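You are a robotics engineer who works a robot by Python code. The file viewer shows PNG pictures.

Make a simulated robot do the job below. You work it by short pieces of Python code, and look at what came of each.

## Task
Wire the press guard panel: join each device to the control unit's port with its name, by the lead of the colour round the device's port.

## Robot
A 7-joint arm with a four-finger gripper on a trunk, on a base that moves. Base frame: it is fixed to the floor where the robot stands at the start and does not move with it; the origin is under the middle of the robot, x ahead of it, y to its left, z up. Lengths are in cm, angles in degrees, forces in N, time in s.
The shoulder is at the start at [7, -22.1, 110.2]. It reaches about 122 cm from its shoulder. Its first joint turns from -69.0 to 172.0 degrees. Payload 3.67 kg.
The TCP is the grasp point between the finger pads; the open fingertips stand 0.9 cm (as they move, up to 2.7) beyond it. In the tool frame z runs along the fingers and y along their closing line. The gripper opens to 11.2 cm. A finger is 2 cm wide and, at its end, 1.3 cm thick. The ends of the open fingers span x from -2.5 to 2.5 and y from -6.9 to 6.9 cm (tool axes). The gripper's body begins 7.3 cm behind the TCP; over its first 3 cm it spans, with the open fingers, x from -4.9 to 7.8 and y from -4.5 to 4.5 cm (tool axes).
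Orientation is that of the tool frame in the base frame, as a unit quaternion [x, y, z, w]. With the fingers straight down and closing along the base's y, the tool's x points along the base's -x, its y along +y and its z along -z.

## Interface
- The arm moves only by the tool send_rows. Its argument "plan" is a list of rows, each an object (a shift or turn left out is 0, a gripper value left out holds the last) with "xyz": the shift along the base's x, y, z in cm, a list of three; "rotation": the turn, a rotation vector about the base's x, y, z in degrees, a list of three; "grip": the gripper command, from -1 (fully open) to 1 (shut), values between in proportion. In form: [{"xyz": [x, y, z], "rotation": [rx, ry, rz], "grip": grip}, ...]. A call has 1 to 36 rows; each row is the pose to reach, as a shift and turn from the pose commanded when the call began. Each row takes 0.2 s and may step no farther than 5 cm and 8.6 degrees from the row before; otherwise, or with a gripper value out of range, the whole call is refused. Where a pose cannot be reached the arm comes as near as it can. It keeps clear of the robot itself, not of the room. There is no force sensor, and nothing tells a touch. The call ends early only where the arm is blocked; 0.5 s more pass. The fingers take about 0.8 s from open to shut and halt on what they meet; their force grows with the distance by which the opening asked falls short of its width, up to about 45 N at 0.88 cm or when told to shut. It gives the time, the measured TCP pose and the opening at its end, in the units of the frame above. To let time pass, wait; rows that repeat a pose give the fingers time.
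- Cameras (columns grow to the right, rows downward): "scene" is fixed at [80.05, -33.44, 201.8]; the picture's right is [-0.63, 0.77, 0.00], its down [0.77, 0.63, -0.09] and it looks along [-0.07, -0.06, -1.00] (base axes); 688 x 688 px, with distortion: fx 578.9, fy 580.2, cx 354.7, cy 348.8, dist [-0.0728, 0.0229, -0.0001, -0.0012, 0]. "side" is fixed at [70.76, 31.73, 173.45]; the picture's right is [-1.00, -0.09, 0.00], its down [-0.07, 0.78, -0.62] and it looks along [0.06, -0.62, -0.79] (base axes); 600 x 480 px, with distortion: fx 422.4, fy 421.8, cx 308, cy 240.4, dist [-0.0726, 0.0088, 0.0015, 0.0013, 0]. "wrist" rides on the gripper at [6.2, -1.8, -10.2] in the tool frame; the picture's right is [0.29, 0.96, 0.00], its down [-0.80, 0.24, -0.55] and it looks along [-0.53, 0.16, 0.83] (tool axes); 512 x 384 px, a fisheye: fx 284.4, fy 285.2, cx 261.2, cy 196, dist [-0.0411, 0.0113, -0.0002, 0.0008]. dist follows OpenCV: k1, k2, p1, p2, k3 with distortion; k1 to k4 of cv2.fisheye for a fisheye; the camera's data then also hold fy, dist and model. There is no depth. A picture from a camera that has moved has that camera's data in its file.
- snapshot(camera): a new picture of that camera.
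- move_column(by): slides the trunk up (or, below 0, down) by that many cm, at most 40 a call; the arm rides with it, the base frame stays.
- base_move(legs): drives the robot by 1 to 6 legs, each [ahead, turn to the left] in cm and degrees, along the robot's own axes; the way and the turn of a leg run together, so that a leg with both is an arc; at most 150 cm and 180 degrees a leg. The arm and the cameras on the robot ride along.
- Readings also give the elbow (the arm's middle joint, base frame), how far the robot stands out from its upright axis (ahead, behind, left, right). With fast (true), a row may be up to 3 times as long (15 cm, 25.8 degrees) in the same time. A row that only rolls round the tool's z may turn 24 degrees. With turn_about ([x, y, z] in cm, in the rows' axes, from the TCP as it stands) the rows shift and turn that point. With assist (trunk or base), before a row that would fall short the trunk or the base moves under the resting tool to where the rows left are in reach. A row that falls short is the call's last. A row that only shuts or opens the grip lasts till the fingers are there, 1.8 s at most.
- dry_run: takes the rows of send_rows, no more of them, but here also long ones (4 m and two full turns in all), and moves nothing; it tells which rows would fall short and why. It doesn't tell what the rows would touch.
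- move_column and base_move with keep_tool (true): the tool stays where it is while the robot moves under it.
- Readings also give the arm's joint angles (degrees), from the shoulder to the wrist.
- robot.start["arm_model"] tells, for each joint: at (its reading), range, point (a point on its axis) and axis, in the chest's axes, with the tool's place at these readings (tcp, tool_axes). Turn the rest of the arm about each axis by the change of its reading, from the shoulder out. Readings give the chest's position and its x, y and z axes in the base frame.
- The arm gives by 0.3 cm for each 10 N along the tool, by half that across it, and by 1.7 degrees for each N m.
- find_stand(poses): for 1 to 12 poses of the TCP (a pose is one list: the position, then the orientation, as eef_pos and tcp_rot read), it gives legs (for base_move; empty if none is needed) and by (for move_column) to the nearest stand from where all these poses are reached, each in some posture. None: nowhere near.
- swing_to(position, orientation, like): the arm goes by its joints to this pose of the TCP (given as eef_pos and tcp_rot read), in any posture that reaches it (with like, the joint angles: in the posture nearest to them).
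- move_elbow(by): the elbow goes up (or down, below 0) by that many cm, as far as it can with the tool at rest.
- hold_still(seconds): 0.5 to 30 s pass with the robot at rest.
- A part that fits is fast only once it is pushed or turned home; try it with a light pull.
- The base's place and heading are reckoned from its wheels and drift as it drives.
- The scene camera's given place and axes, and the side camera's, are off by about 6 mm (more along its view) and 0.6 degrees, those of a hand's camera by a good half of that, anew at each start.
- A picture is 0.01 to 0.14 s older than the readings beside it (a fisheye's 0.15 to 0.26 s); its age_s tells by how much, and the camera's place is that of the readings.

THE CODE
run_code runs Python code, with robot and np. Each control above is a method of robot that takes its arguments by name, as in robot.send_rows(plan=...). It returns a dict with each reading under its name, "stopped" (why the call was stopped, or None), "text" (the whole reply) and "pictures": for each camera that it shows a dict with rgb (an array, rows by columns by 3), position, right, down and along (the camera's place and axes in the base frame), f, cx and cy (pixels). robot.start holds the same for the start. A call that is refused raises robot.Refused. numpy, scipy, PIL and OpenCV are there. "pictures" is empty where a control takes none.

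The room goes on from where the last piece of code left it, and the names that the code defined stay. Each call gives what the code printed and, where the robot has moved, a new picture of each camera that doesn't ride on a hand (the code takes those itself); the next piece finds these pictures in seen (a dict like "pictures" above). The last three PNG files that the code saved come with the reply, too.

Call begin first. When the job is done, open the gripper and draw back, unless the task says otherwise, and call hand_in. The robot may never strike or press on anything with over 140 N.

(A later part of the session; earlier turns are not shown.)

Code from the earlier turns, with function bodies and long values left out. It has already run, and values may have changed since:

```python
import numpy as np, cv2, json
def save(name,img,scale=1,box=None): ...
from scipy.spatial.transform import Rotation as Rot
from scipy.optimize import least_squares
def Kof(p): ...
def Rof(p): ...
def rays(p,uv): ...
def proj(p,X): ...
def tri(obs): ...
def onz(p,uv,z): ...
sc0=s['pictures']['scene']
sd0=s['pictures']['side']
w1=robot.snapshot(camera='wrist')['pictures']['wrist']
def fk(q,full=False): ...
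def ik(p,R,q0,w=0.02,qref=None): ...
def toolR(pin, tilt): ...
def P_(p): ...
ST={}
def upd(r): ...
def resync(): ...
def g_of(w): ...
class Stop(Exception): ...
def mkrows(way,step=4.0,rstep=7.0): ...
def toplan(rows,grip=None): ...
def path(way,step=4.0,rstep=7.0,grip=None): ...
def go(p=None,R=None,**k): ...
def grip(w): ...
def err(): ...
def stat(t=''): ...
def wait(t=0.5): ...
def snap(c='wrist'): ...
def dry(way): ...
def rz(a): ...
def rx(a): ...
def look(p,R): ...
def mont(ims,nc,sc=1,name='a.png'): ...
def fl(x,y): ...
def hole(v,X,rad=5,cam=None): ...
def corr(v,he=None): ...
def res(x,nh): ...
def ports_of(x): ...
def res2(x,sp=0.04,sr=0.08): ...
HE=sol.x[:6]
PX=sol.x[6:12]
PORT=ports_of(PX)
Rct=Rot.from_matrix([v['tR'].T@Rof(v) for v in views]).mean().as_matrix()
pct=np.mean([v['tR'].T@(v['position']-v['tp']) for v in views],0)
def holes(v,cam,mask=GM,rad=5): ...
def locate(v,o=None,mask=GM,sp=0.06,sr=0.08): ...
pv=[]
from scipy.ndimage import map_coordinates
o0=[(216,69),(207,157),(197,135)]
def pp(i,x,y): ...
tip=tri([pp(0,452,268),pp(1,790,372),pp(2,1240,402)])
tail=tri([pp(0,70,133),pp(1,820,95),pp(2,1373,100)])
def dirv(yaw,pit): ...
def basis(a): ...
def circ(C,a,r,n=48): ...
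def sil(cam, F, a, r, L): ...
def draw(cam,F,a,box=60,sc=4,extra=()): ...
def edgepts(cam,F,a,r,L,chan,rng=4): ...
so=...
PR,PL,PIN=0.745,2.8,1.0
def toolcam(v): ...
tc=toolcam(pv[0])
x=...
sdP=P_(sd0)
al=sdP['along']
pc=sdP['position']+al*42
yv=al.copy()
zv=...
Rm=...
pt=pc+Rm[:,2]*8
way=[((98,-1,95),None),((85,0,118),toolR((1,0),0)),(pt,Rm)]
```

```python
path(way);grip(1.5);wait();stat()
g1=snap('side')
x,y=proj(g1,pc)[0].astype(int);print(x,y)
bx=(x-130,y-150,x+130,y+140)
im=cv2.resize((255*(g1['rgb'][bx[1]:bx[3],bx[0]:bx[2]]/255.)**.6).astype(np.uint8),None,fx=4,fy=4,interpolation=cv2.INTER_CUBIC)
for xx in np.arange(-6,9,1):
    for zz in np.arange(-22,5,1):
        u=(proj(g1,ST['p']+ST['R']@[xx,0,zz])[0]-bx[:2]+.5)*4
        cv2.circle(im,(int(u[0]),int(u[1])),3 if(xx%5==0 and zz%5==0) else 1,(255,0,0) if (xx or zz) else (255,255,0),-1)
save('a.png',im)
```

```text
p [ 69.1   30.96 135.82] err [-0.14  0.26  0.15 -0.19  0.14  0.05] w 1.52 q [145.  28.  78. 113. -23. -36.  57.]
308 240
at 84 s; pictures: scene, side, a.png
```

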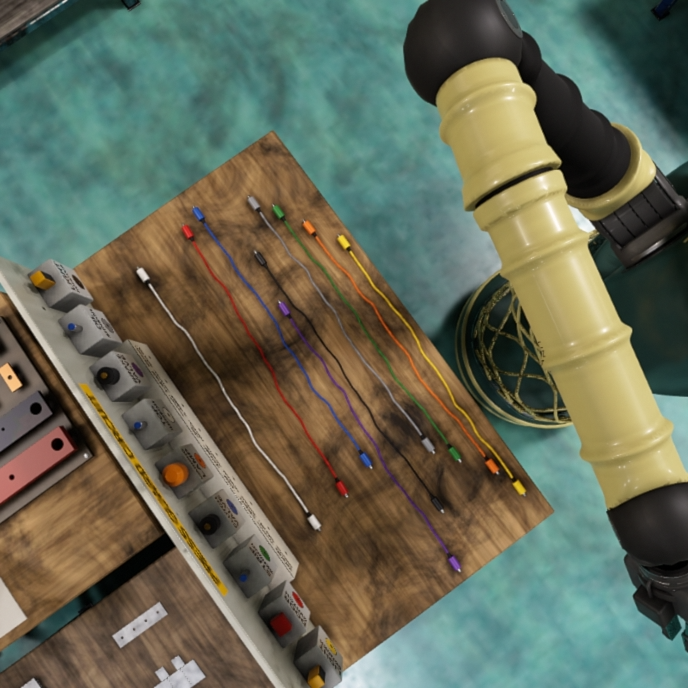

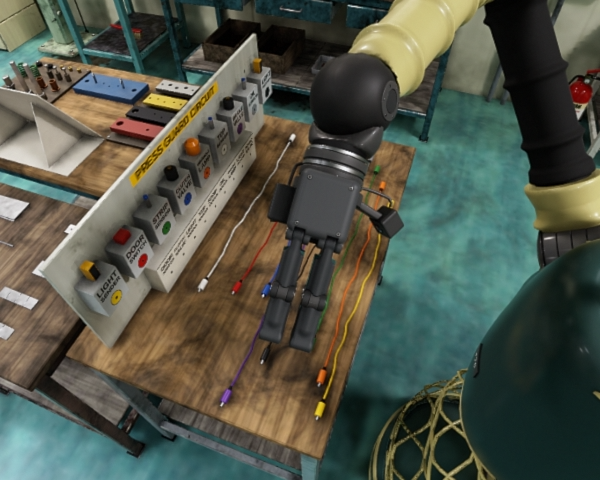

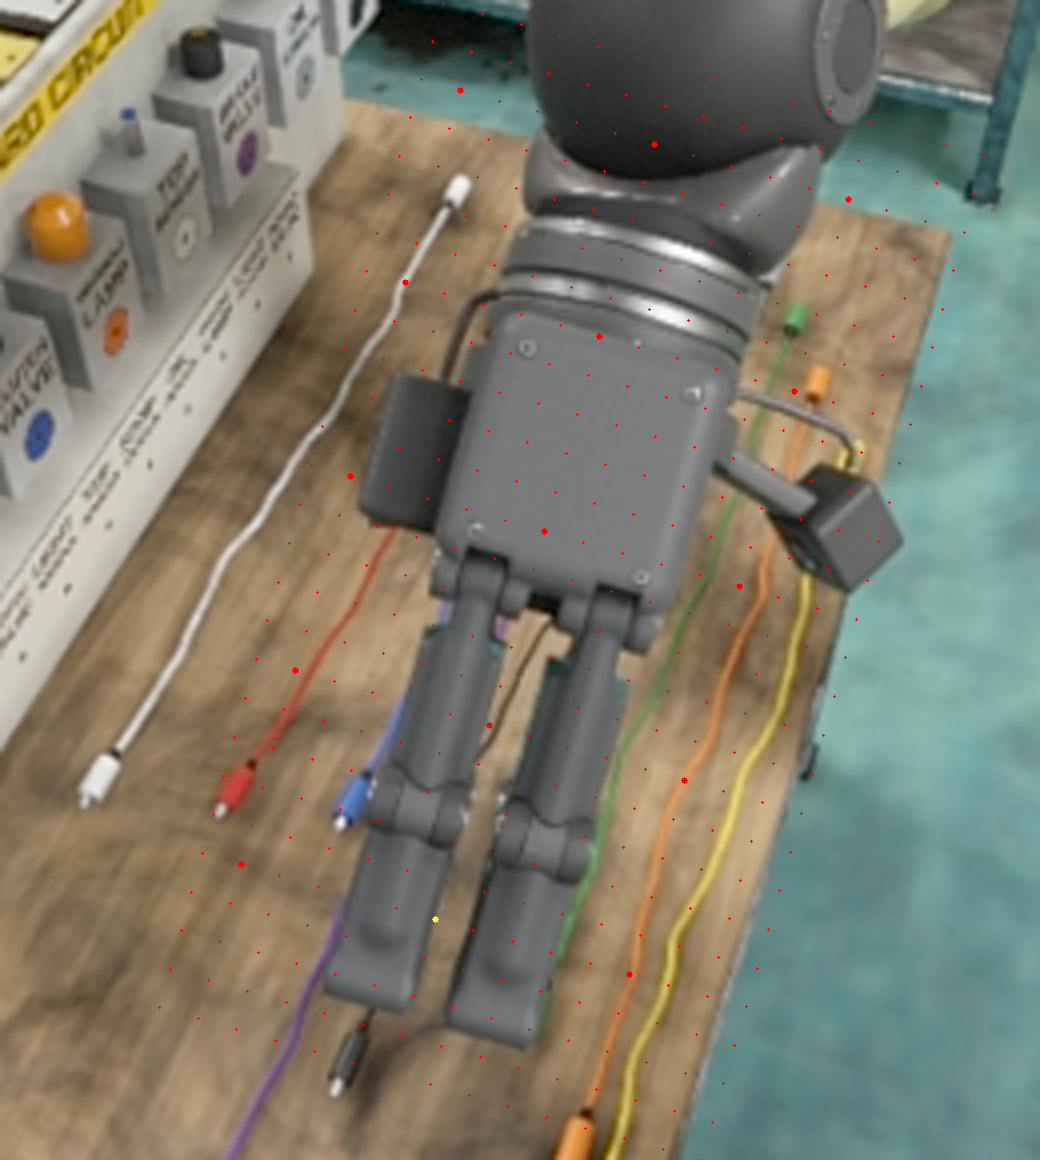

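```python
path([((85,0,118),toolR((1,0),0)),((102,-6,92),toolR((0,1),5.5)),((102,-6,84),None)]);wait();stat()
print(ST['r']['text'])
for z in np.arange(83.4,82.15,-.15):
    go((102,-6,z));v=snap();print(round(z,2),err()[:3],(v['position']-ST['cp']-ST['cR']@pct))
    if err()[2]>0.4:break
go((102,-6,86));stat()
```

```text
p [101.9   -5.96  84.08] err [-0.1   0.04  0.08  0.37  0.1   0.14] w 1.52 q [112.  35.  54.  94. -68. -62. -42.]
t: 89.8
eef_pos: [97.05, -31.62, 84.08]
tcp_rot: [-0.611, 0.79, 0.032, 0.04]
grip_width: 1.52
joint angles: [111.7, 35.2, 53.7, 94.3, -68.4, -62.1, -42.2]
elbow: [58.2, -56.41, 124.54]
trunk travel left (down, up): [-55.0, 29.0]
robot x, y, heading: [23.53, 4.24, -14.7]
stands out: [86.9, 28.0, 30.0, 59.6]
chest position: [23.5, 4.14, 110.14]
chest axes: [[0.9673, -0.2536, -0.0001], [0.2536, 0.9673, 0.0004], [0.0, -0.0005, 1.0]]
83.4 [-0.13  0.15  0.11] [ 0.18 -0.01  0.24]
83.25 [-0.03  0.14 -0.05] [ 0.09  0.26 -0.06]
83.1 [-0.08  0.14  0.05] [0.16 0.22 0.2 ]
82.95 [-0.11  0.12  0.04] [0.07 0.2  0.15]
82.8 [-0.01  0.22  0.1 ] [0.17 0.08 0.19]
82.65 [-0.02  0.24  0.24] [0.13 0.11 0.34]
82.5 [-0.01  0.25  0.38] [0.21 0.24 0.42]
82.35 [-0.01  0.25  0.52] [0.21 0.26 0.57]
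 p [101.87  -5.89  86.18] err [-0.13  0.11  0.18  0.05  0.06  0.14] w 1.52 q [113.  36.  54.  95. -68. -64. -42.]
at 95 s; pictures: scene, side
```

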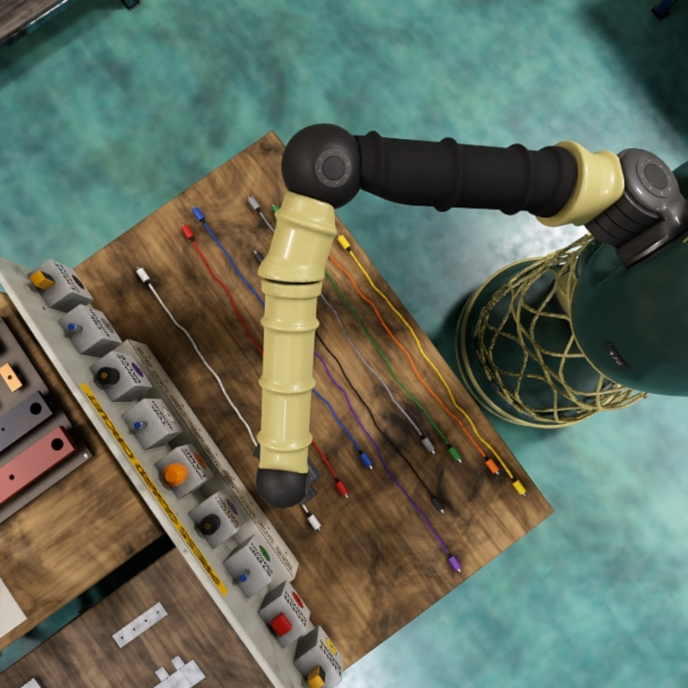

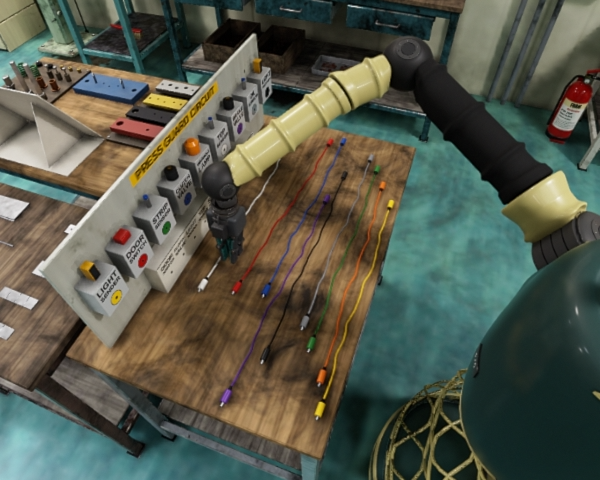

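```python
ST['cp']=ST['cp']+np.array([-.07,.08,.07])
ZP=80.62
def inside(cam,F,a,r,L,shape):
    uv=proj(cam,np.vstack([circ(F,a,r,24),circ(F-a*L,a,r,24)]));m=np.zeros(shape,np.uint8)
    cv2.fillConvexPoly(m,np.round(cv2.convexHull(uv.astype(np.float32))*16).astype(np.int32),1,shift=4);return m
def chan_of(v,col):
    f=cv2.GaussianBlur(v['rgb'].astype(np.float32),(0,0),.5);R,G,B=f[...,0],f[...,1],f[...,2]
    return {'red':R-1.4*G,'orange':R-1.0*G-1.0*B,'yellow':(R+G)/2-1.6*B,'green':G-.6*R-.5*B,'blue':B-R,'purple':B-1.2*G+.2*R,'white':np.minimum(B-.35*R,60),'grey':np.minimum(B-.55*R,30)*2,'black':-(R-.7*B)*2}[col]
def coarse(v,col,F,yaw,rng=1.5,yr=20):
    ch=chan_of(v,col);best=[]
    S=np.array([(s_,t) for s_ in np.linspace(.15,PL-.15,7) for t in(-.5,0,.5)]);O=np.array([(s_,t) for s_ in np.linspace(.15,PL-.15,7) for t in(-1.05,1.05)]+[(s_,t) for s_ in(-.9,PL+.8) for t in(-.55,.55)]*2)
    g=np.arange(-rng,rng+.01,.12);D=np.stack(np.meshgrid(g,g,[0]),-1).reshape(-1,3)
    for y in yaw+np.arange(-yr,yr+.1,5):
        a=dirv(y,0);b=np.array([-a[1],a[0],0]);sc=[]
        for Q in(S,O):
            X=(F+D)[:,None]+(-Q[:,:1]*a+Q[:,1:]*b)[None];uv=proj(v,X.reshape(-1,3));sc.append(map_coordinates(ch,[uv[:,1],uv[:,0]],order=1,mode='nearest').reshape(len(D),-1))
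        q=np.percentile(sc[0],20,axis=1)+sc[0].mean(1)-2*np.maximum(sc[1],np.median(sc[1])).mean(1);i=q.argmax();best.append((q[i],F+D[i],y))
    return max(best,key=lambda t:t[0])[1:]
def fit_table(v,col,F,yaw,rng=1.5,yr=20):
    F=np.array([F[0],F[1],ZP]);
    if rng>0:F,yaw=coarse(v,col,F,yaw,rng,yr)
    x=np.r_[F[:2],yaw];ch=chan_of(v,col)
    for it in range(4):
        e=edgepts(v,np.r_[x[:2],ZP],dirv(x[2],0),PR,PL,ch,4 if it<2 else 2);wt=np.clip(e[2]/np.percentile(e[2],70),0,1)*np.where(e[3]=='b',.5,1)
        so=least_squares(lambda y:((proj(v,sil(v,np.r_[y[:2],ZP],dirv(y[2],0),PR,PL)[0])-e[0])*e[1]).sum(1)*wt,x,loss='soft_l1',f_scale=.4);x=so.x
    print('table fit',col,x,'res',np.abs(so.fun).mean().round(2));return np.r_[x[:2],ZP],x[2]
YOFF=0.15
def grasp_pose(F,yaw,tilt=5.5,xf=-4.1,clear=0.0):
    a=dirv(yaw,0);R=toolR(a,tilt);t=np.radians(tilt)
    z=79.97+2.5*np.sin(t)+2.7*np.cos(t)+clear
    # barrel face centre has tool x = xf
    dz=80.72-z;s_=(xf-dz*R[2,0])/(a@R[:,0])
    p=np.array([F[0],F[1],z])-a*s_-R[:,1]*YOFF
    return p,R
def hover(col,F,yaw,h=3.0,w=4.2,**k):
    p,R=grasp_pose(F,yaw,**k);grip(w)
    path([((ST['cp'][0],ST['cp'][1],max(ST['cp'][2],91)),None),((p[0],p[1],91),R),(p+[0,0,h],R)]);wait()
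    v=corr(snap());F,yaw=fit_table(v,col,F,yaw);return v,F,yaw
v,F,yaw=hover('white',np.array([106.5,5.2]),88)
mont([cv2.resize(v['rgb'],(640,480)),cv2.copyMakeBorder(draw(v,F,dirv(yaw,0)),0,0,0,160,0)],2)
stat()
```

```text
table fit white [106.27   5.1   91.21] res 0.34
 p [106.56   0.94  85.98] err [0.06 0.07 0.08 0.12 0.23 0.36] w 4.21 q [110.  27.  56.  85. -65. -64. -41.]
at 98 s; pictures: scene, side, a.png
```

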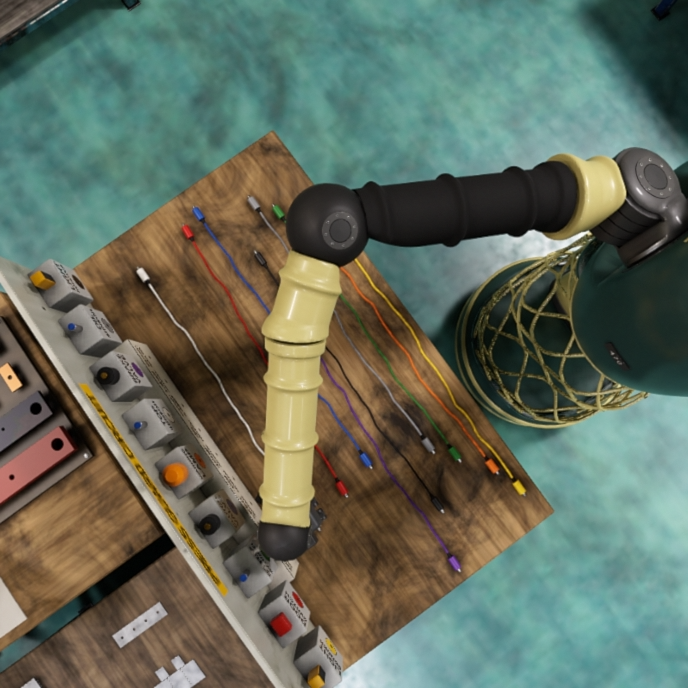

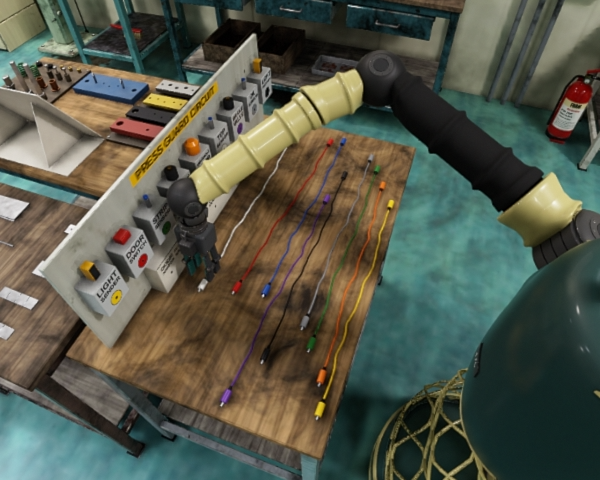

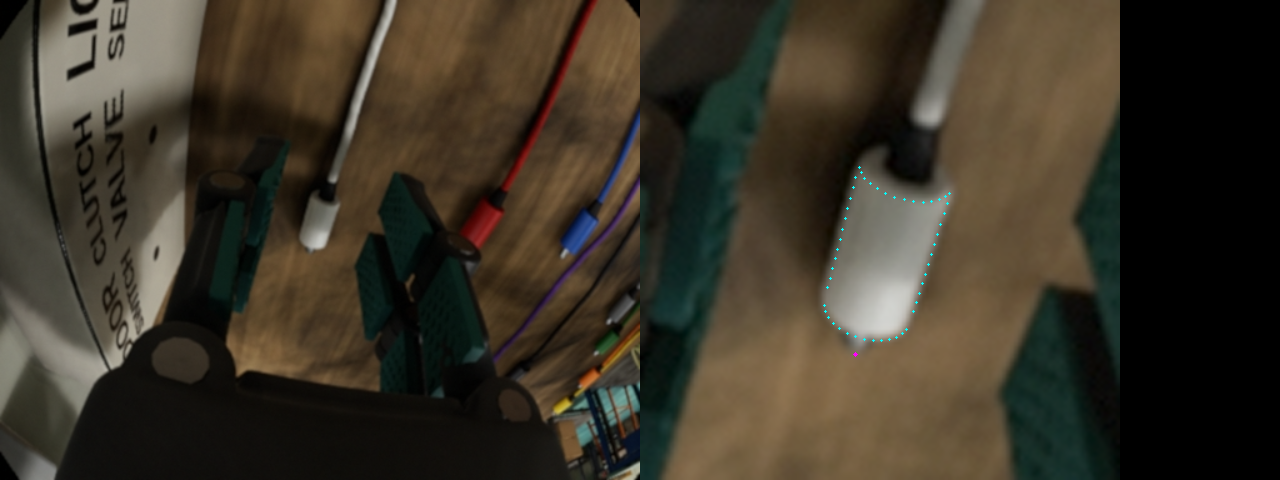

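```python
def descend(col,F,yaw,w=3.0,**k):
    p,R=grasp_pose(F,yaw,**k);grip(w)
    path([(p+[0,0,2.2],R),(p+[0,0,.08],R)],step=1.5);wait();stat('down')
    v=corr(snap());return v
v=descend('white',F,yaw)
F2,yaw2=fit_table(v,'white',F,yaw,0.4,5)
i1=draw(v,F2,dirv(yaw2,0));vd=v
print(ST['R'].T@(F2-ST['p']))
print(grip(1.8),grip(0));wait();stat('closed')
v=corr(snap());i2=draw(v,F2,dirv(yaw2,0))
mont([i1,i2],2)
```

```text
down p [106.45   0.88  83.11] err [-0.06  0.1   0.13  0.03  0.16  0.09] w 3.0 q [108.  27.  56.  85. -66. -63. -44.]
table fit white [106.2    5.29  91.7 ] res 0.29
[-4.16  0.14  2.9 ]
1.82 1.46
closed p [106.42   0.87  83.13] err [-0.09  0.09  0.15  0.19  0.18  0.09] w 1.46 q [108.  27.  56.  85. -66. -63. -44.]
at 102 s; pictures: scene, side, a.png
```

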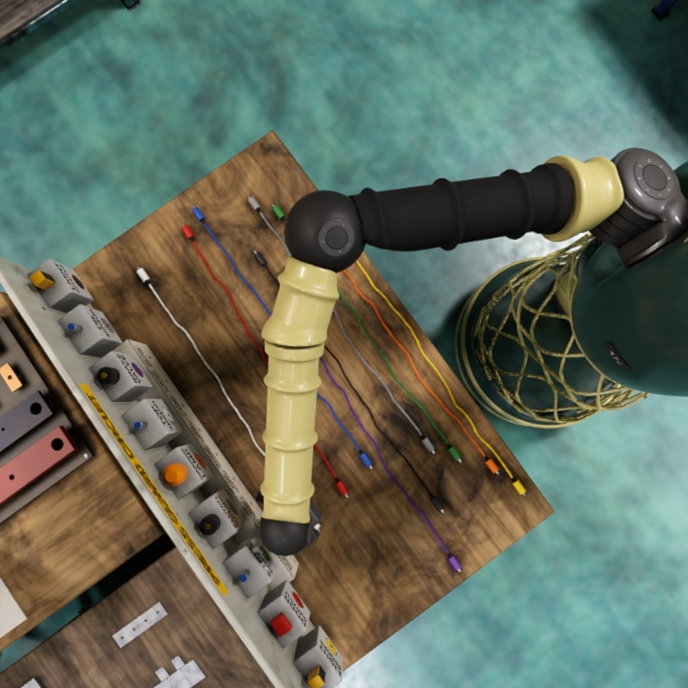

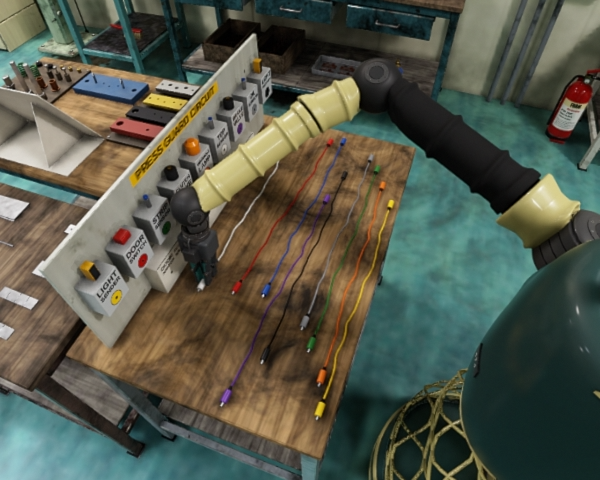

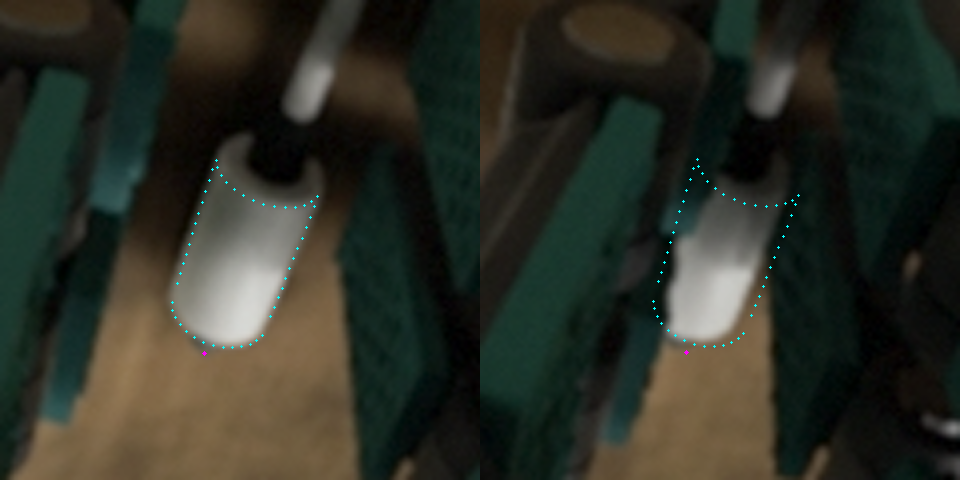

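```python
grip(3.0);wait()
v=corr(snap());F2,yaw2=fit_table(v,'white',F2,yaw2,0.4,5)
YOFF=0.0
p,R=grasp_pose(F2,yaw2);go(p+[0,0,-.15],R);wait();stat('down')
v=corr(snap());F2,yaw2=fit_table(v,'white',F2,yaw2,0.4,5);i1=draw(v,F2,dirv(yaw2,0))
Ft=ST['R'].T@(F2-ST['p']);print(Ft)
print(grip(1.8),grip(0));wait();stat('closed')
v=corr(snap());i2=draw(v,F2,dirv(yaw2,0));vg=v
go(ST['cp']+[0,0,4.5]);wait();stat('up');vu=corr(snap())
def crop(v,box=(185,160,305,280),sc=4): return cv2.resize((255*(v['rgb'][box[1]:box[3],box[0]:box[2]]/255.)**.75).astype(np.uint8),None,fx=sc,fy=sc,interpolation=cv2.INTER_CUBIC)
mont([i1,i2,crop(vg),crop(vu)],2)
```

```text
table fit white [106.42   5.29  91.87] res 0.28
down p [106.56   1.09  82.99] err [ 0.    0.12  0.24 -0.2   0.01  0.15] w 2.97 q [107.  26.  56.  85. -67. -63. -44.]
table fit white [106.38   5.25  91.9 ] res 0.32
[-3.93  0.03  2.74]
1.74 1.53
closed p [106.55   1.09  82.96] err [-0.01  0.13  0.21  0.26 -0.33  0.13] w 1.53 q [107.  27.  56.  85. -67. -62. -44.]
up p [106.59   0.97  87.31] err [ 0.03  0.01  0.06  0.1  -0.35  0.13] w 1.53 q [110.  27.  57.  85. -65. -66. -44.]
at 108 s; pictures: scene, side, a.png
```

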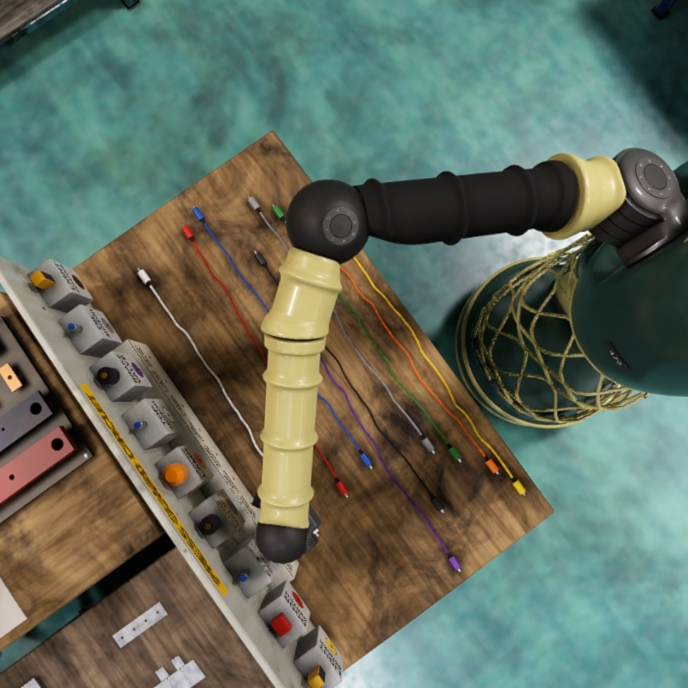

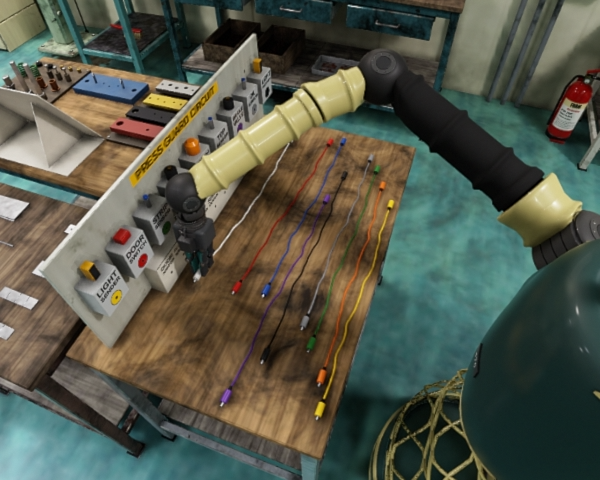

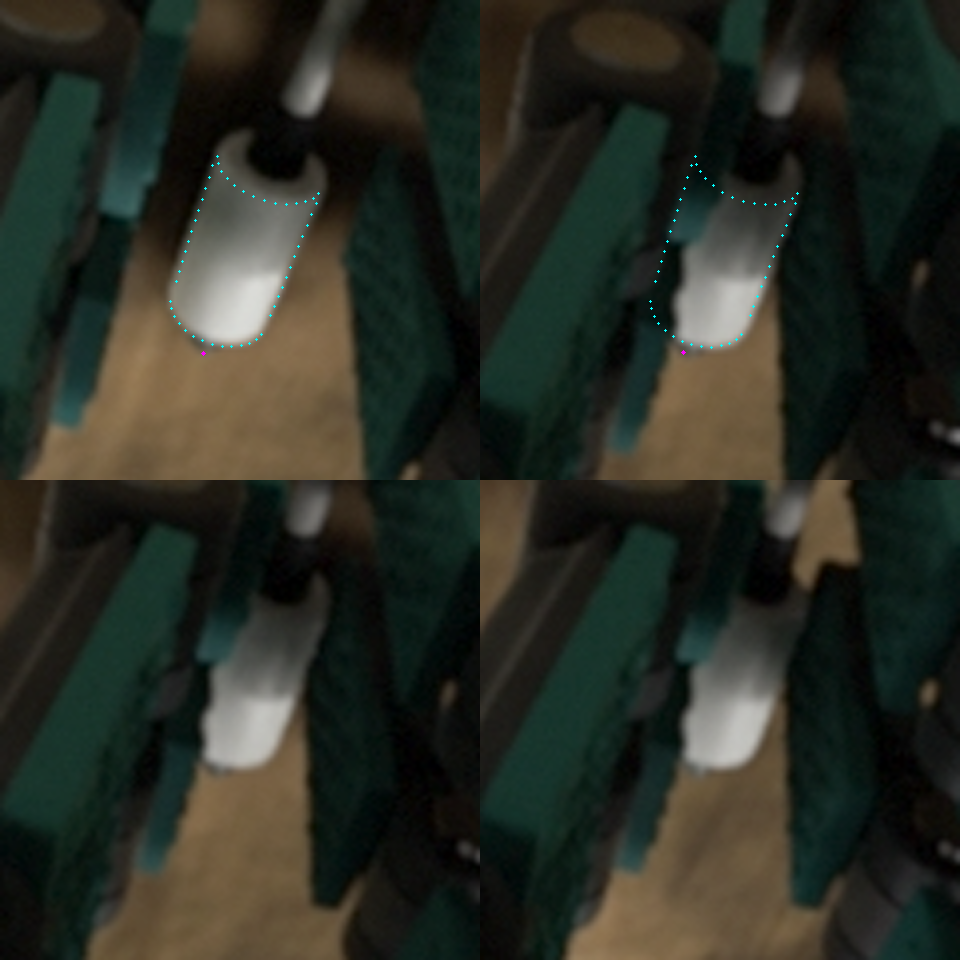

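```python
Rc2=Rct@Rot.from_rotvec(np.radians(HE[3:])).as_matrix();pc2=pct+Rct@HE[:3]
def handcam(v,tilt):
    Rt=toolR((1,0),tilt);q=dict(v);q['position']=Rt@pc2;q['right'],q['down'],q['along']=(Rt@Rc2).T;return q
H={}
def fit_hand(v,col,x0=None,show=True):
    hc=handcam(v,H['tilt']);ch=chan_of(v,col);x=np.array(H['x'] if x0 is None else x0,float);pri=H['pri']
    for it in range(5):
        a=dirv(x[3],x[4]);e=edgepts(hc,x[:3],a,PR,PL,ch,4 if it<2 else 2);P,lab=sil(hc,x[:3],a,PR,PL)
        rel=P-x[:3];side=rel[:,1];s_=-(rel@a)
        use=((lab=='s')&(side<0)&(s_<2.2))|((lab=='f')&(side<0.1))|((lab=='b')&(side<0.15)&(side>-.6))
        wt=use*np.clip(e[2]/np.percentile(e[2][use],60),0,1)*np.where(lab=='b',.3,1)
        so=least_squares(lambda y:np.r_[((proj(hc,sil(hc,y[:3],dirv(y[3],y[4]),PR,PL)[0])-e[0])*e[1]).sum(1)*wt/.4,(y-pri)/[.3,.2,.02,2,1.0]],x,loss='soft_l1',f_scale=1);x=so.x
    H['x']=x;print('hand fit',x,'res',(np.abs(so.fun[:-5][use]).mean()*.4).round(2))
    return draw(hc,x[:3],dirv(x[3],x[4]))
def set_hand(vcam,F,yaw,tilt):
    # plug pose on the table (vision frame) -> hand frame
    Rt=toolR((1,0),tilt)@Rc2;Rw=Rof(vcam);M=Rt@Rw.T
    Fh=M@(F-vcam['position'])+toolR((1,0),tilt)@pc2
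    H.update(tilt=tilt,pri=np.r_[Fh,0,0],x=np.r_[Fh,0,0]);print('prior',H['pri'])
set_hand(vg,F2,yaw2,5.5)
i1=fit_hand(vu,'white')
YP=PX[3]
def port_pose(key,gap):
    # pose that puts the pin's tip 'gap' before the port (gap=-1: seated)
    x=H['x'];Rh=rz(YP-x[3]);a=dirv(x[3],x[4]);tip=x[:3]+a*PIN
    return PORT[key]-dirv(YP,0)*gap-Rh@tip,Rh@toolR((1,0),H['tilt'])
key=('c','white');p,R=port_pose(key,3)
path([((103,-2,89),toolR((.4,1),5.5)),((100,-13,88),R),(p,R)],step=3);wait();stat()
v=snap();i2=fit_hand(v,'white')
mont([i1,i2],2,1,'a.png');save('b.png',v['rgb'],2)
```

```text
prior [ 4.14  0.12 -2.37  0.    0.  ]
hand fit [ 4.22  0.52 -2.37  5.74  0.2 ] res 0.51
 p [105.71 -13.17  86.82] err [ 0.17 -0.03  0.05 -0.08 -0.09  0.34] w 1.53 q [122.  32.  39.  92. -65. -56.  48.]
hand fit [ 4.18  0.49 -2.37 -2.6   0.56] res 0.45
at 113 s; pictures: scene, side, a.png, b.png
```

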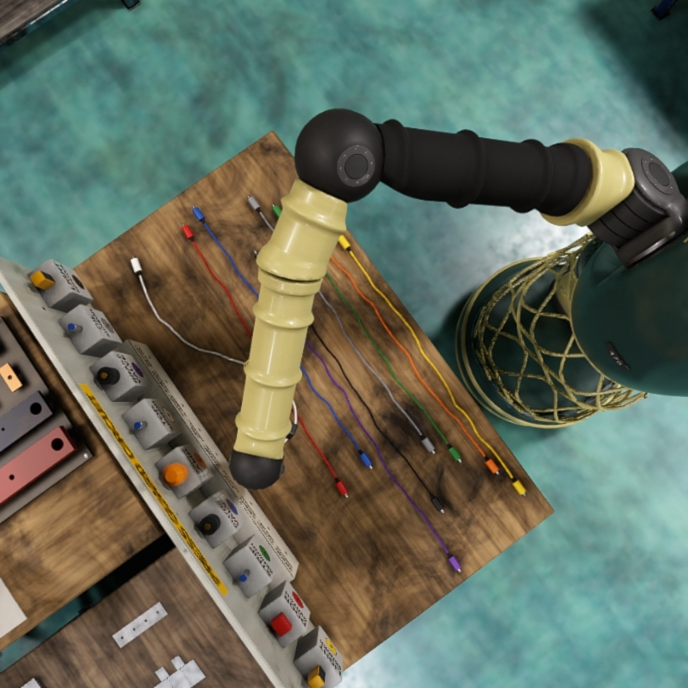

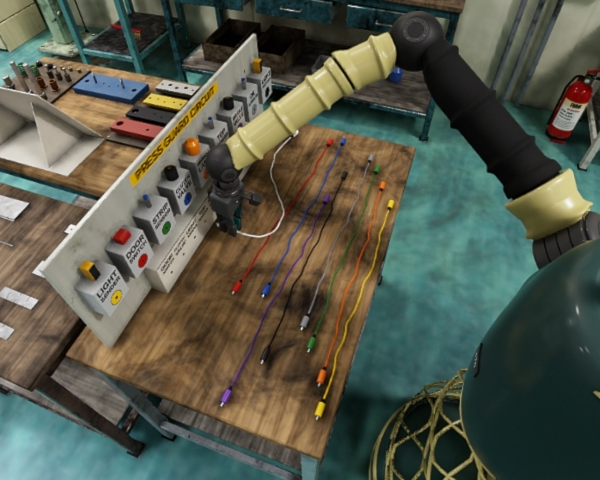

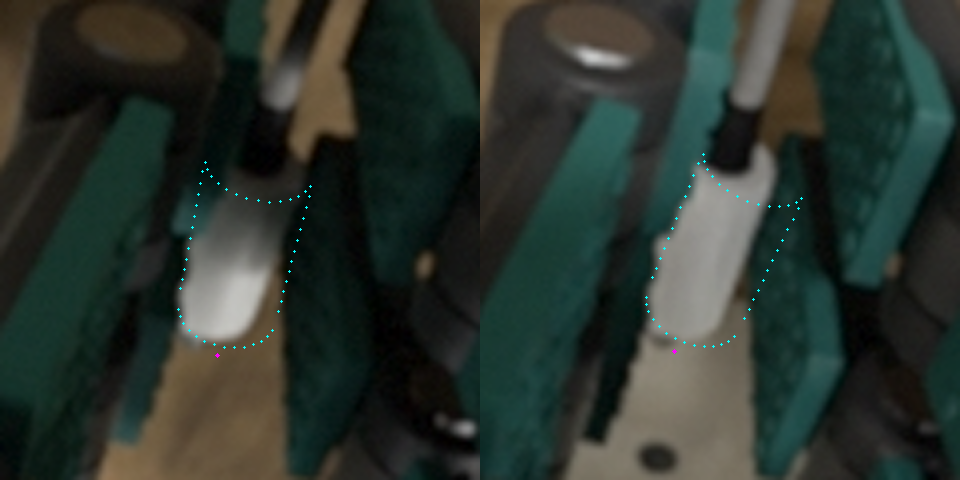

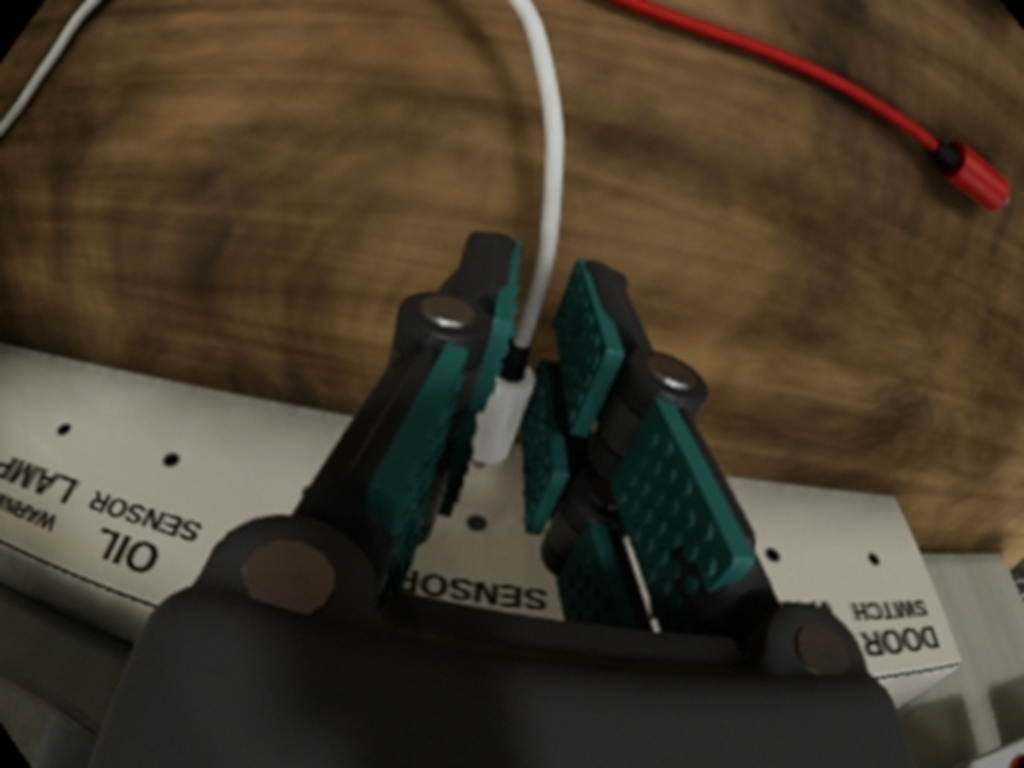

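```python
def fit_hand(v,col,x0=None,show=True):
    hc=handcam(v,H['tilt']);ch=chan_of(v,col);x=np.array(H['x'] if x0 is None else x0,float);pri=H['pri']
    if col in('white','grey'):
        f=cv2.GaussianBlur(v['rgb'].astype(np.float32),(0,0),.5);ch=(f[...,2]/(f[...,:2].max(2)+3))*100+0.15*f[...,0]
    for it in range(5):
        a=dirv(x[3],x[4]);e=edgepts(hc,x[:3],a,PR,PL,ch,4 if it<2 else 2);P,lab=sil(hc,x[:3],a,PR,PL)
        rel=P-x[:3];side=rel[:,1];s_=-(rel@a)
        use=((lab=='s')&(side>0)&(s_<2.3))|((lab=='f')&(side>-0.2))
        wt=use*np.clip(e[2]/np.percentile(e[2][use],60),0,1)
        so=least_squares(lambda y:np.r_[((proj(hc,sil(hc,y[:3],dirv(y[3],y[4]),PR,PL)[0])-e[0])*e[1]).sum(1)*wt/.4,(y-pri)/[.3,.2,.02,2,1.0]],x,loss='soft_l1',f_scale=1);x=so.x
    H['x']=x;print('hand fit',x,'res',(np.abs(so.fun[:-5][use]).mean()*.4).round(2))
    return draw(hc,x[:3],dirv(x[3],x[4]),40,6)
i0=fit_hand(vg,'white',H['pri']);i1=fit_hand(vu,'white',H['pri']);i2=fit_hand(v,'white',H['pri'])
mont([i0,i1,i2],3,1,'a.png')
mont([crop(q,(210,160,290,240),6) for q in(vg,vu,v)],3,1,'b.png')
```

```text
hand fit [ 4.17  0.19 -2.37 -0.38 -0.23] res 0.25
hand fit [ 4.18  0.2  -2.37  0.3  -0.14] res 0.26
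hand fit [ 4.12  0.19 -2.37  0.14 -0.06] res 0.11
at 113 s; pictures: a.png, b.png
```

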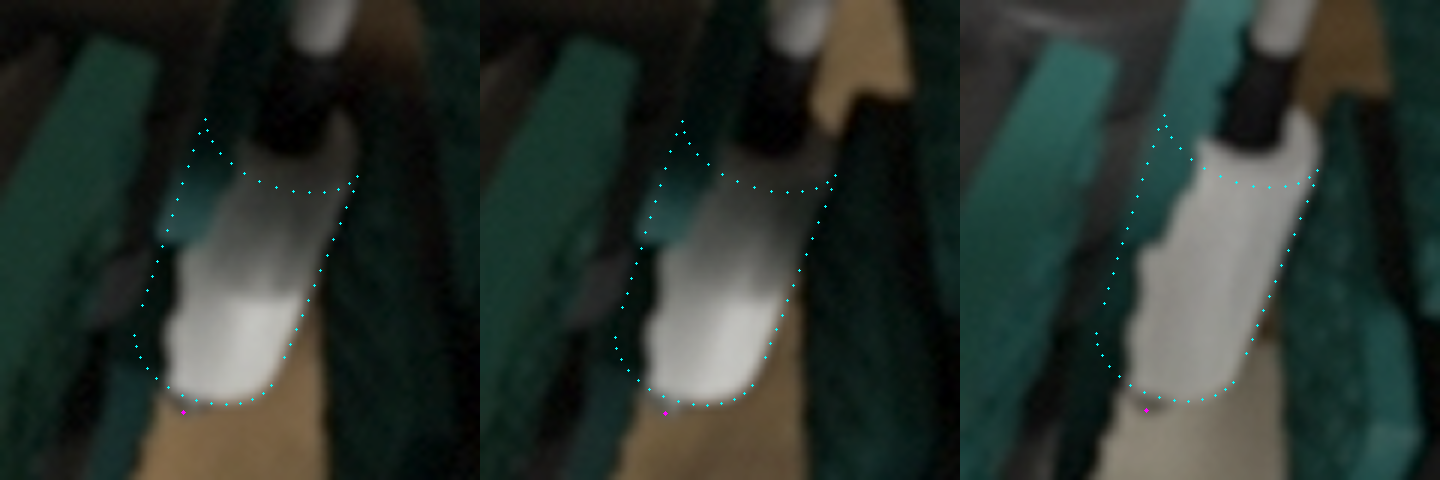

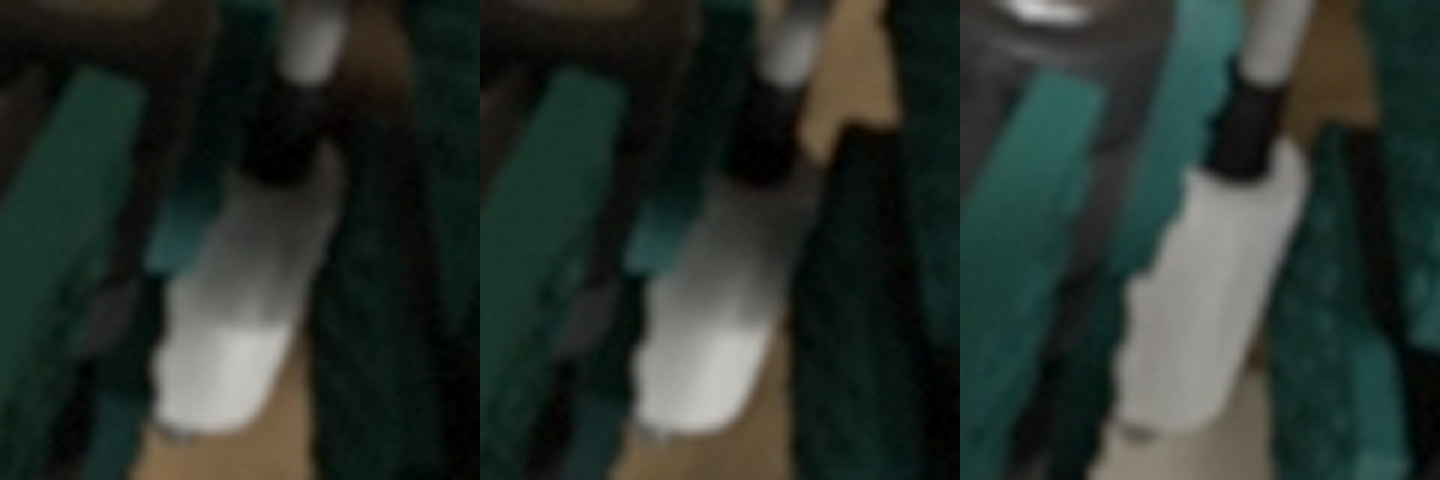

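```python
CM=np.zeros((384,512),np.uint8)
cv2.fillPoly(CM,[(np.array([(455,222),(530,228),(522,330),(478,440),(462,512),(420,545),(405,590),(560,610),(552,585),(535,545),(520,530),(515,440),(545,330),(575,250),(635,265),(660,340),(718,380),(730,470),(795,595),(865,610),(890,680),(940,768),(75,768),(150,595),(215,525),(285,500),(385,360),(390,290),(440,275)])/2).astype(np.int32)],1)
def tipworld(c):
    M=Rof(c)@(toolR((1,0),H['tilt'])@Rc2).T;x=H['x'];a=dirv(x[3],x[4])
    return c['position']+M@(x[:3]+a*PIN-toolR((1,0),H['tilt'])@pc2),M@a
def measure(key,col=None):
    wait(.5);v=snap();c=corr(v);o=holes(v,c,CM)
    c=locate(v,o);im=fit_hand(v,col) if col else None
    t,a=tipworld(c);d=rz(-YP)@(t-PORT[key]);a=rz(-YP)@a
    print(' holes',[k[1] for k,h in o],'res',np.abs(c['res']).max().round(2) if o else None,'tip',d,'axis',np.degrees(a[1:]),'err',err()[:3]);ST['v']=v;ST['c']=c
    return d,a,im
p,R=port_pose(key,1.5);go(p,R,step=2)
for i in range(3):
    d,a,im=measure(key,'white')
    if np.abs(d[1:]).max()<0.025:break
    go(ST['cp']-rz(YP)@(d-[-1.5,0,0]))
sv=snap('side');x,y=proj(sv,PORT[key])[0].astype(int)
mont([crop(ST['v'],(200,170,300,270),5),crop(sv,(x-25,y-25,x+25,y+25),10)],2)
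```

```text
hand fit [ 4.14  0.18 -2.37 -1.14 -0.08] res 0.17
 holes ['red', 'white', 'green', 'grey', 'orange'] res 0.37 tip [-1.36 -0.1   0.04] axis [-0.93  0.04] err [ 0.   -0.05  0.1 ]
hand fit [ 4.14  0.18 -2.37 -1.1  -0.09] res 0.18
 holes ['red', 'green', 'grey', 'orange'] res 0.05 tip [-1.52  0.01  0.05] axis [-0.97 -0.04] err [ 0.03 -0.02  0.07]
hand fit [ 4.14  0.17 -2.37 -1.34 -0.06] res 0.16
 holes ['red', 'green', 'grey', 'orange'] res 0.06 tip [-1.58  0.03 -0.  ] axis [-1.21 -0.  ] err [-0.05 -0.04  0.15]
at 117 s; pictures: scene, side, a.png
```

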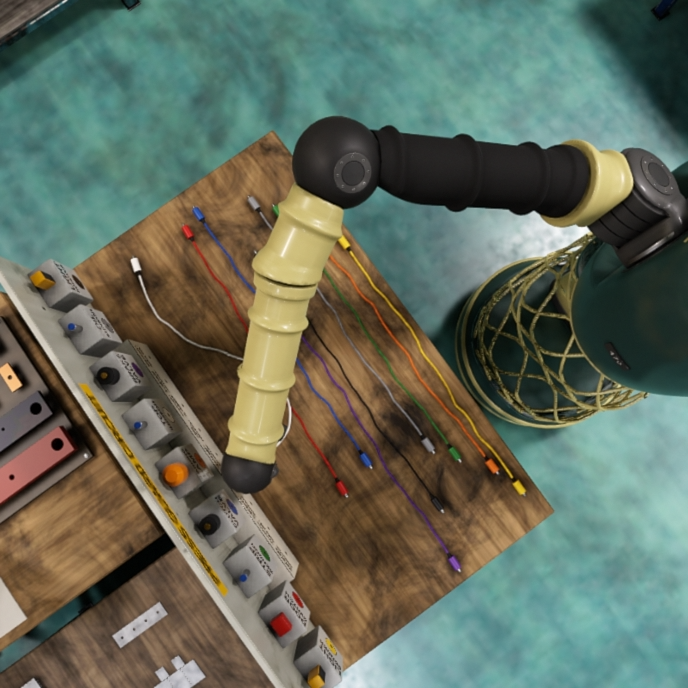

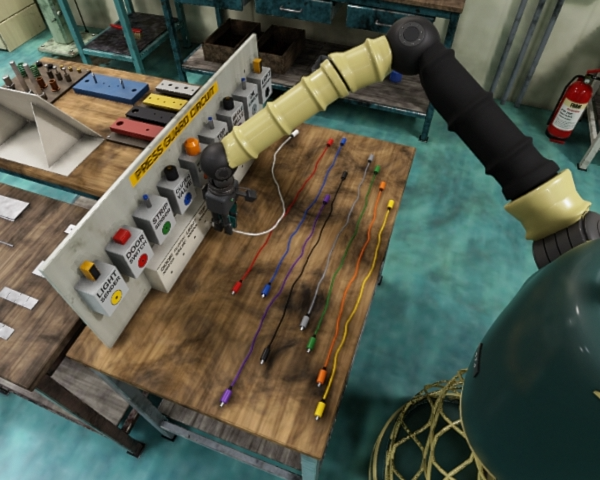

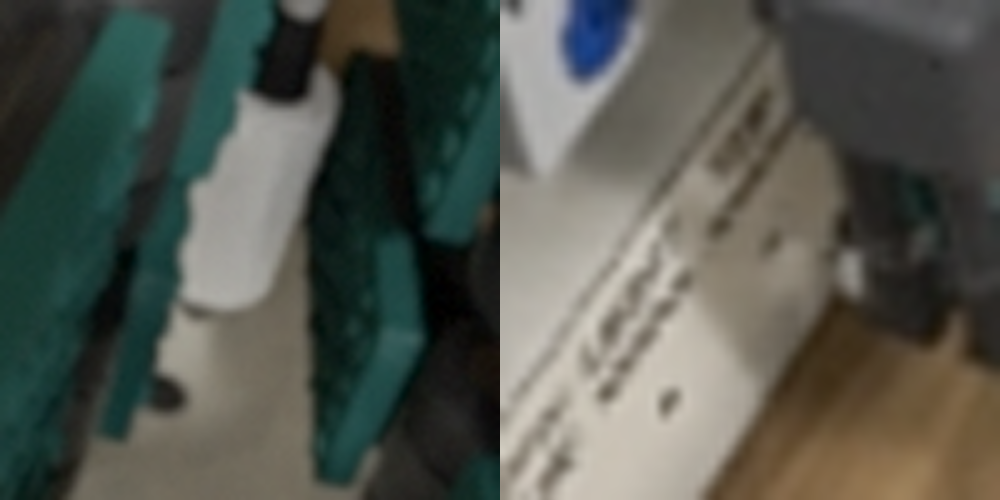

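```python
A=dirv(YP,0);p0=ST['cp']-rz(YP)@d  # commanded pose with the tip at the mouth
ims=[]
for dep in[-.6,-.15,.15,.4,.65]:
    go(p0+A*dep,step=.5);print('cmd',dep);d,a,im=measure(key,'white');ims.append(crop(ST['v'],(205,170,285,250),4))
    if dep-d[0]>0.22:break
mont(ims,5)
```

```text
cmd -0.6
hand fit [ 4.12  0.18 -2.37 -1.06 -0.05] res 0.25
 holes ['red', 'blue', 'green', 'grey', 'orange'] res 0.06 tip [-0.5   0.09 -0.02] axis [-0.95  0.  ] err [-0.01  0.06 -0.08]
cmd -0.15
hand fit [ 4.16  0.17 -2.37 -1.19 -0.17] res 0.26
 holes ['red', 'blue', 'green', 'grey', 'orange'] res 0.11 tip [0.   0.05 0.01] axis [-1.08 -0.04] err [0.16 0.05 0.03]
cmd 0.15
hand fit [ 4.17  0.16 -2.37 -1.36 -0.21] res 0.2
 holes ['red', 'blue', 'white', 'green', 'grey'] res 2.24 tip [ 0.24 -0.02 -0.06] axis [-1.28 -0.27] err [0.08 0.07 0.03]
cmd 0.4
hand fit [ 4.14  0.17 -2.37 -0.85 -0.13] res 0.18
 holes ['red', 'blue', 'white', 'green', 'grey'] res 3.91 tip [ 0.38 -0.   -0.07] axis [-0.78 -0.33] err [-0.09  0.12  0.12]
cmd 0.65
hand fit [ 4.12  0.17 -2.37 -0.83 -0.07] res 0.15
 holes ['red', 'blue', 'green', 'grey'] res 0.04 tip [ 0.5   0.02 -0.06] axis [-0.77 -0.41] err [-0.28 -0.   -0.02]
at 122 s; pictures: scene, side, a.png
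```

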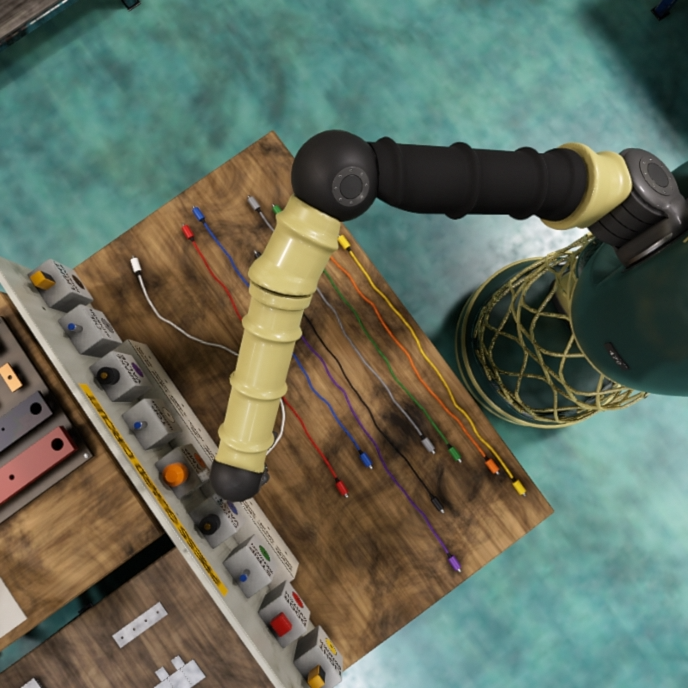

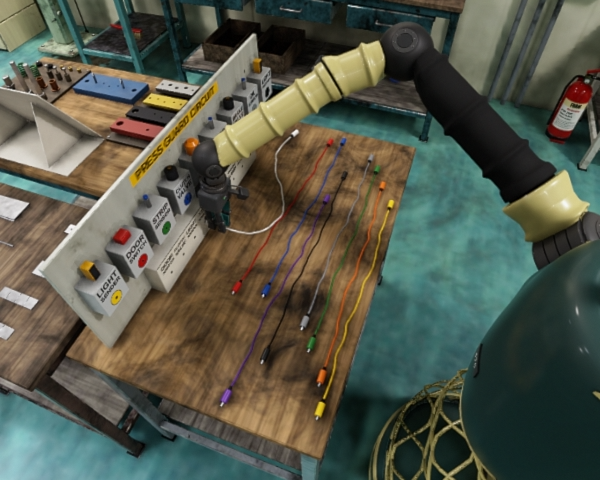

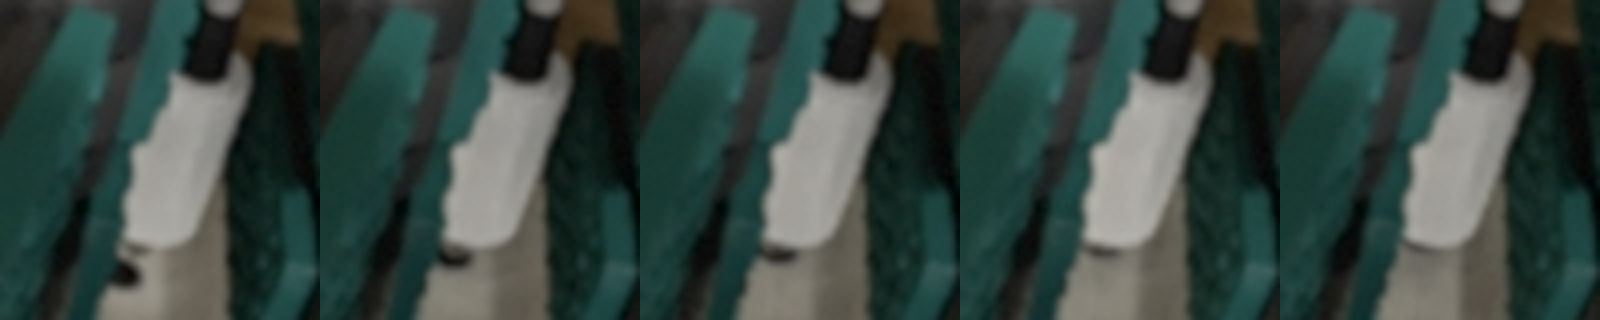

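```python
def measure(key,col=None,usetarget=False,pr=True):
    wait(.5);v=snap();c=corr(v);o=[(k,h) for k,h in holes(v,c,CM) if (k!=key or usetarget) and k not in DONE]
    c=locate(v,o);im=fit_hand(v,col) if col else None
    t,a=tipworld(c);d=rz(-YP)@(t-PORT[key]);a=rz(-YP)@a
    if pr:print(' holes',len(o),'res',np.abs(c['res']).max().round(2) if o else None,'tip',d,'axis',np.degrees(a[1:]),'err',err(),'w',ST['w'])
    ST['v']=v;ST['c']=c
    return d,a,im
DONE=set()
ims=[]
for dep in[.85,1.05,1.25]:
    go(p0+A*dep,step=.5);print('cmd',dep);d,a,im=measure(key,'white');ims.append(crop(ST['v'],(205,170,285,250),4))
    if dep-d[0]>0.4:break
mont(ims,3)
```

```text
cmd 0.85
hand fit [ 4.13  0.17 -2.37 -0.78 -0.08] res 0.17
 holes 4 res 0.06 tip [ 0.6   0.02 -0.05] axis [-0.7  -0.54] err [-0.34  0.01  0.06 -0.06  0.41  0.41] w 1.53
cmd 1.05
hand fit [ 4.13  0.18 -2.37 -0.46 -0.05] res 0.1
 holes 4 res 0.06 tip [ 0.86  0.03 -0.05] axis [-0.41 -0.4 ] err [-0.33 -0.04  0.06 -0.06  0.41  0.29] w 1.53
cmd 1.25
hand fit [ 4.09  0.17 -2.37 -0.49 -0.07] res 0.21
 holes 3 res 0.08 tip [ 1.05  0.02 -0.  ] axis [-0.45  0.41] err [-0.31 -0.07  0.09  0.07 -0.5   0.18] w 1.47
at 125 s; pictures: scene, side, a.png
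```

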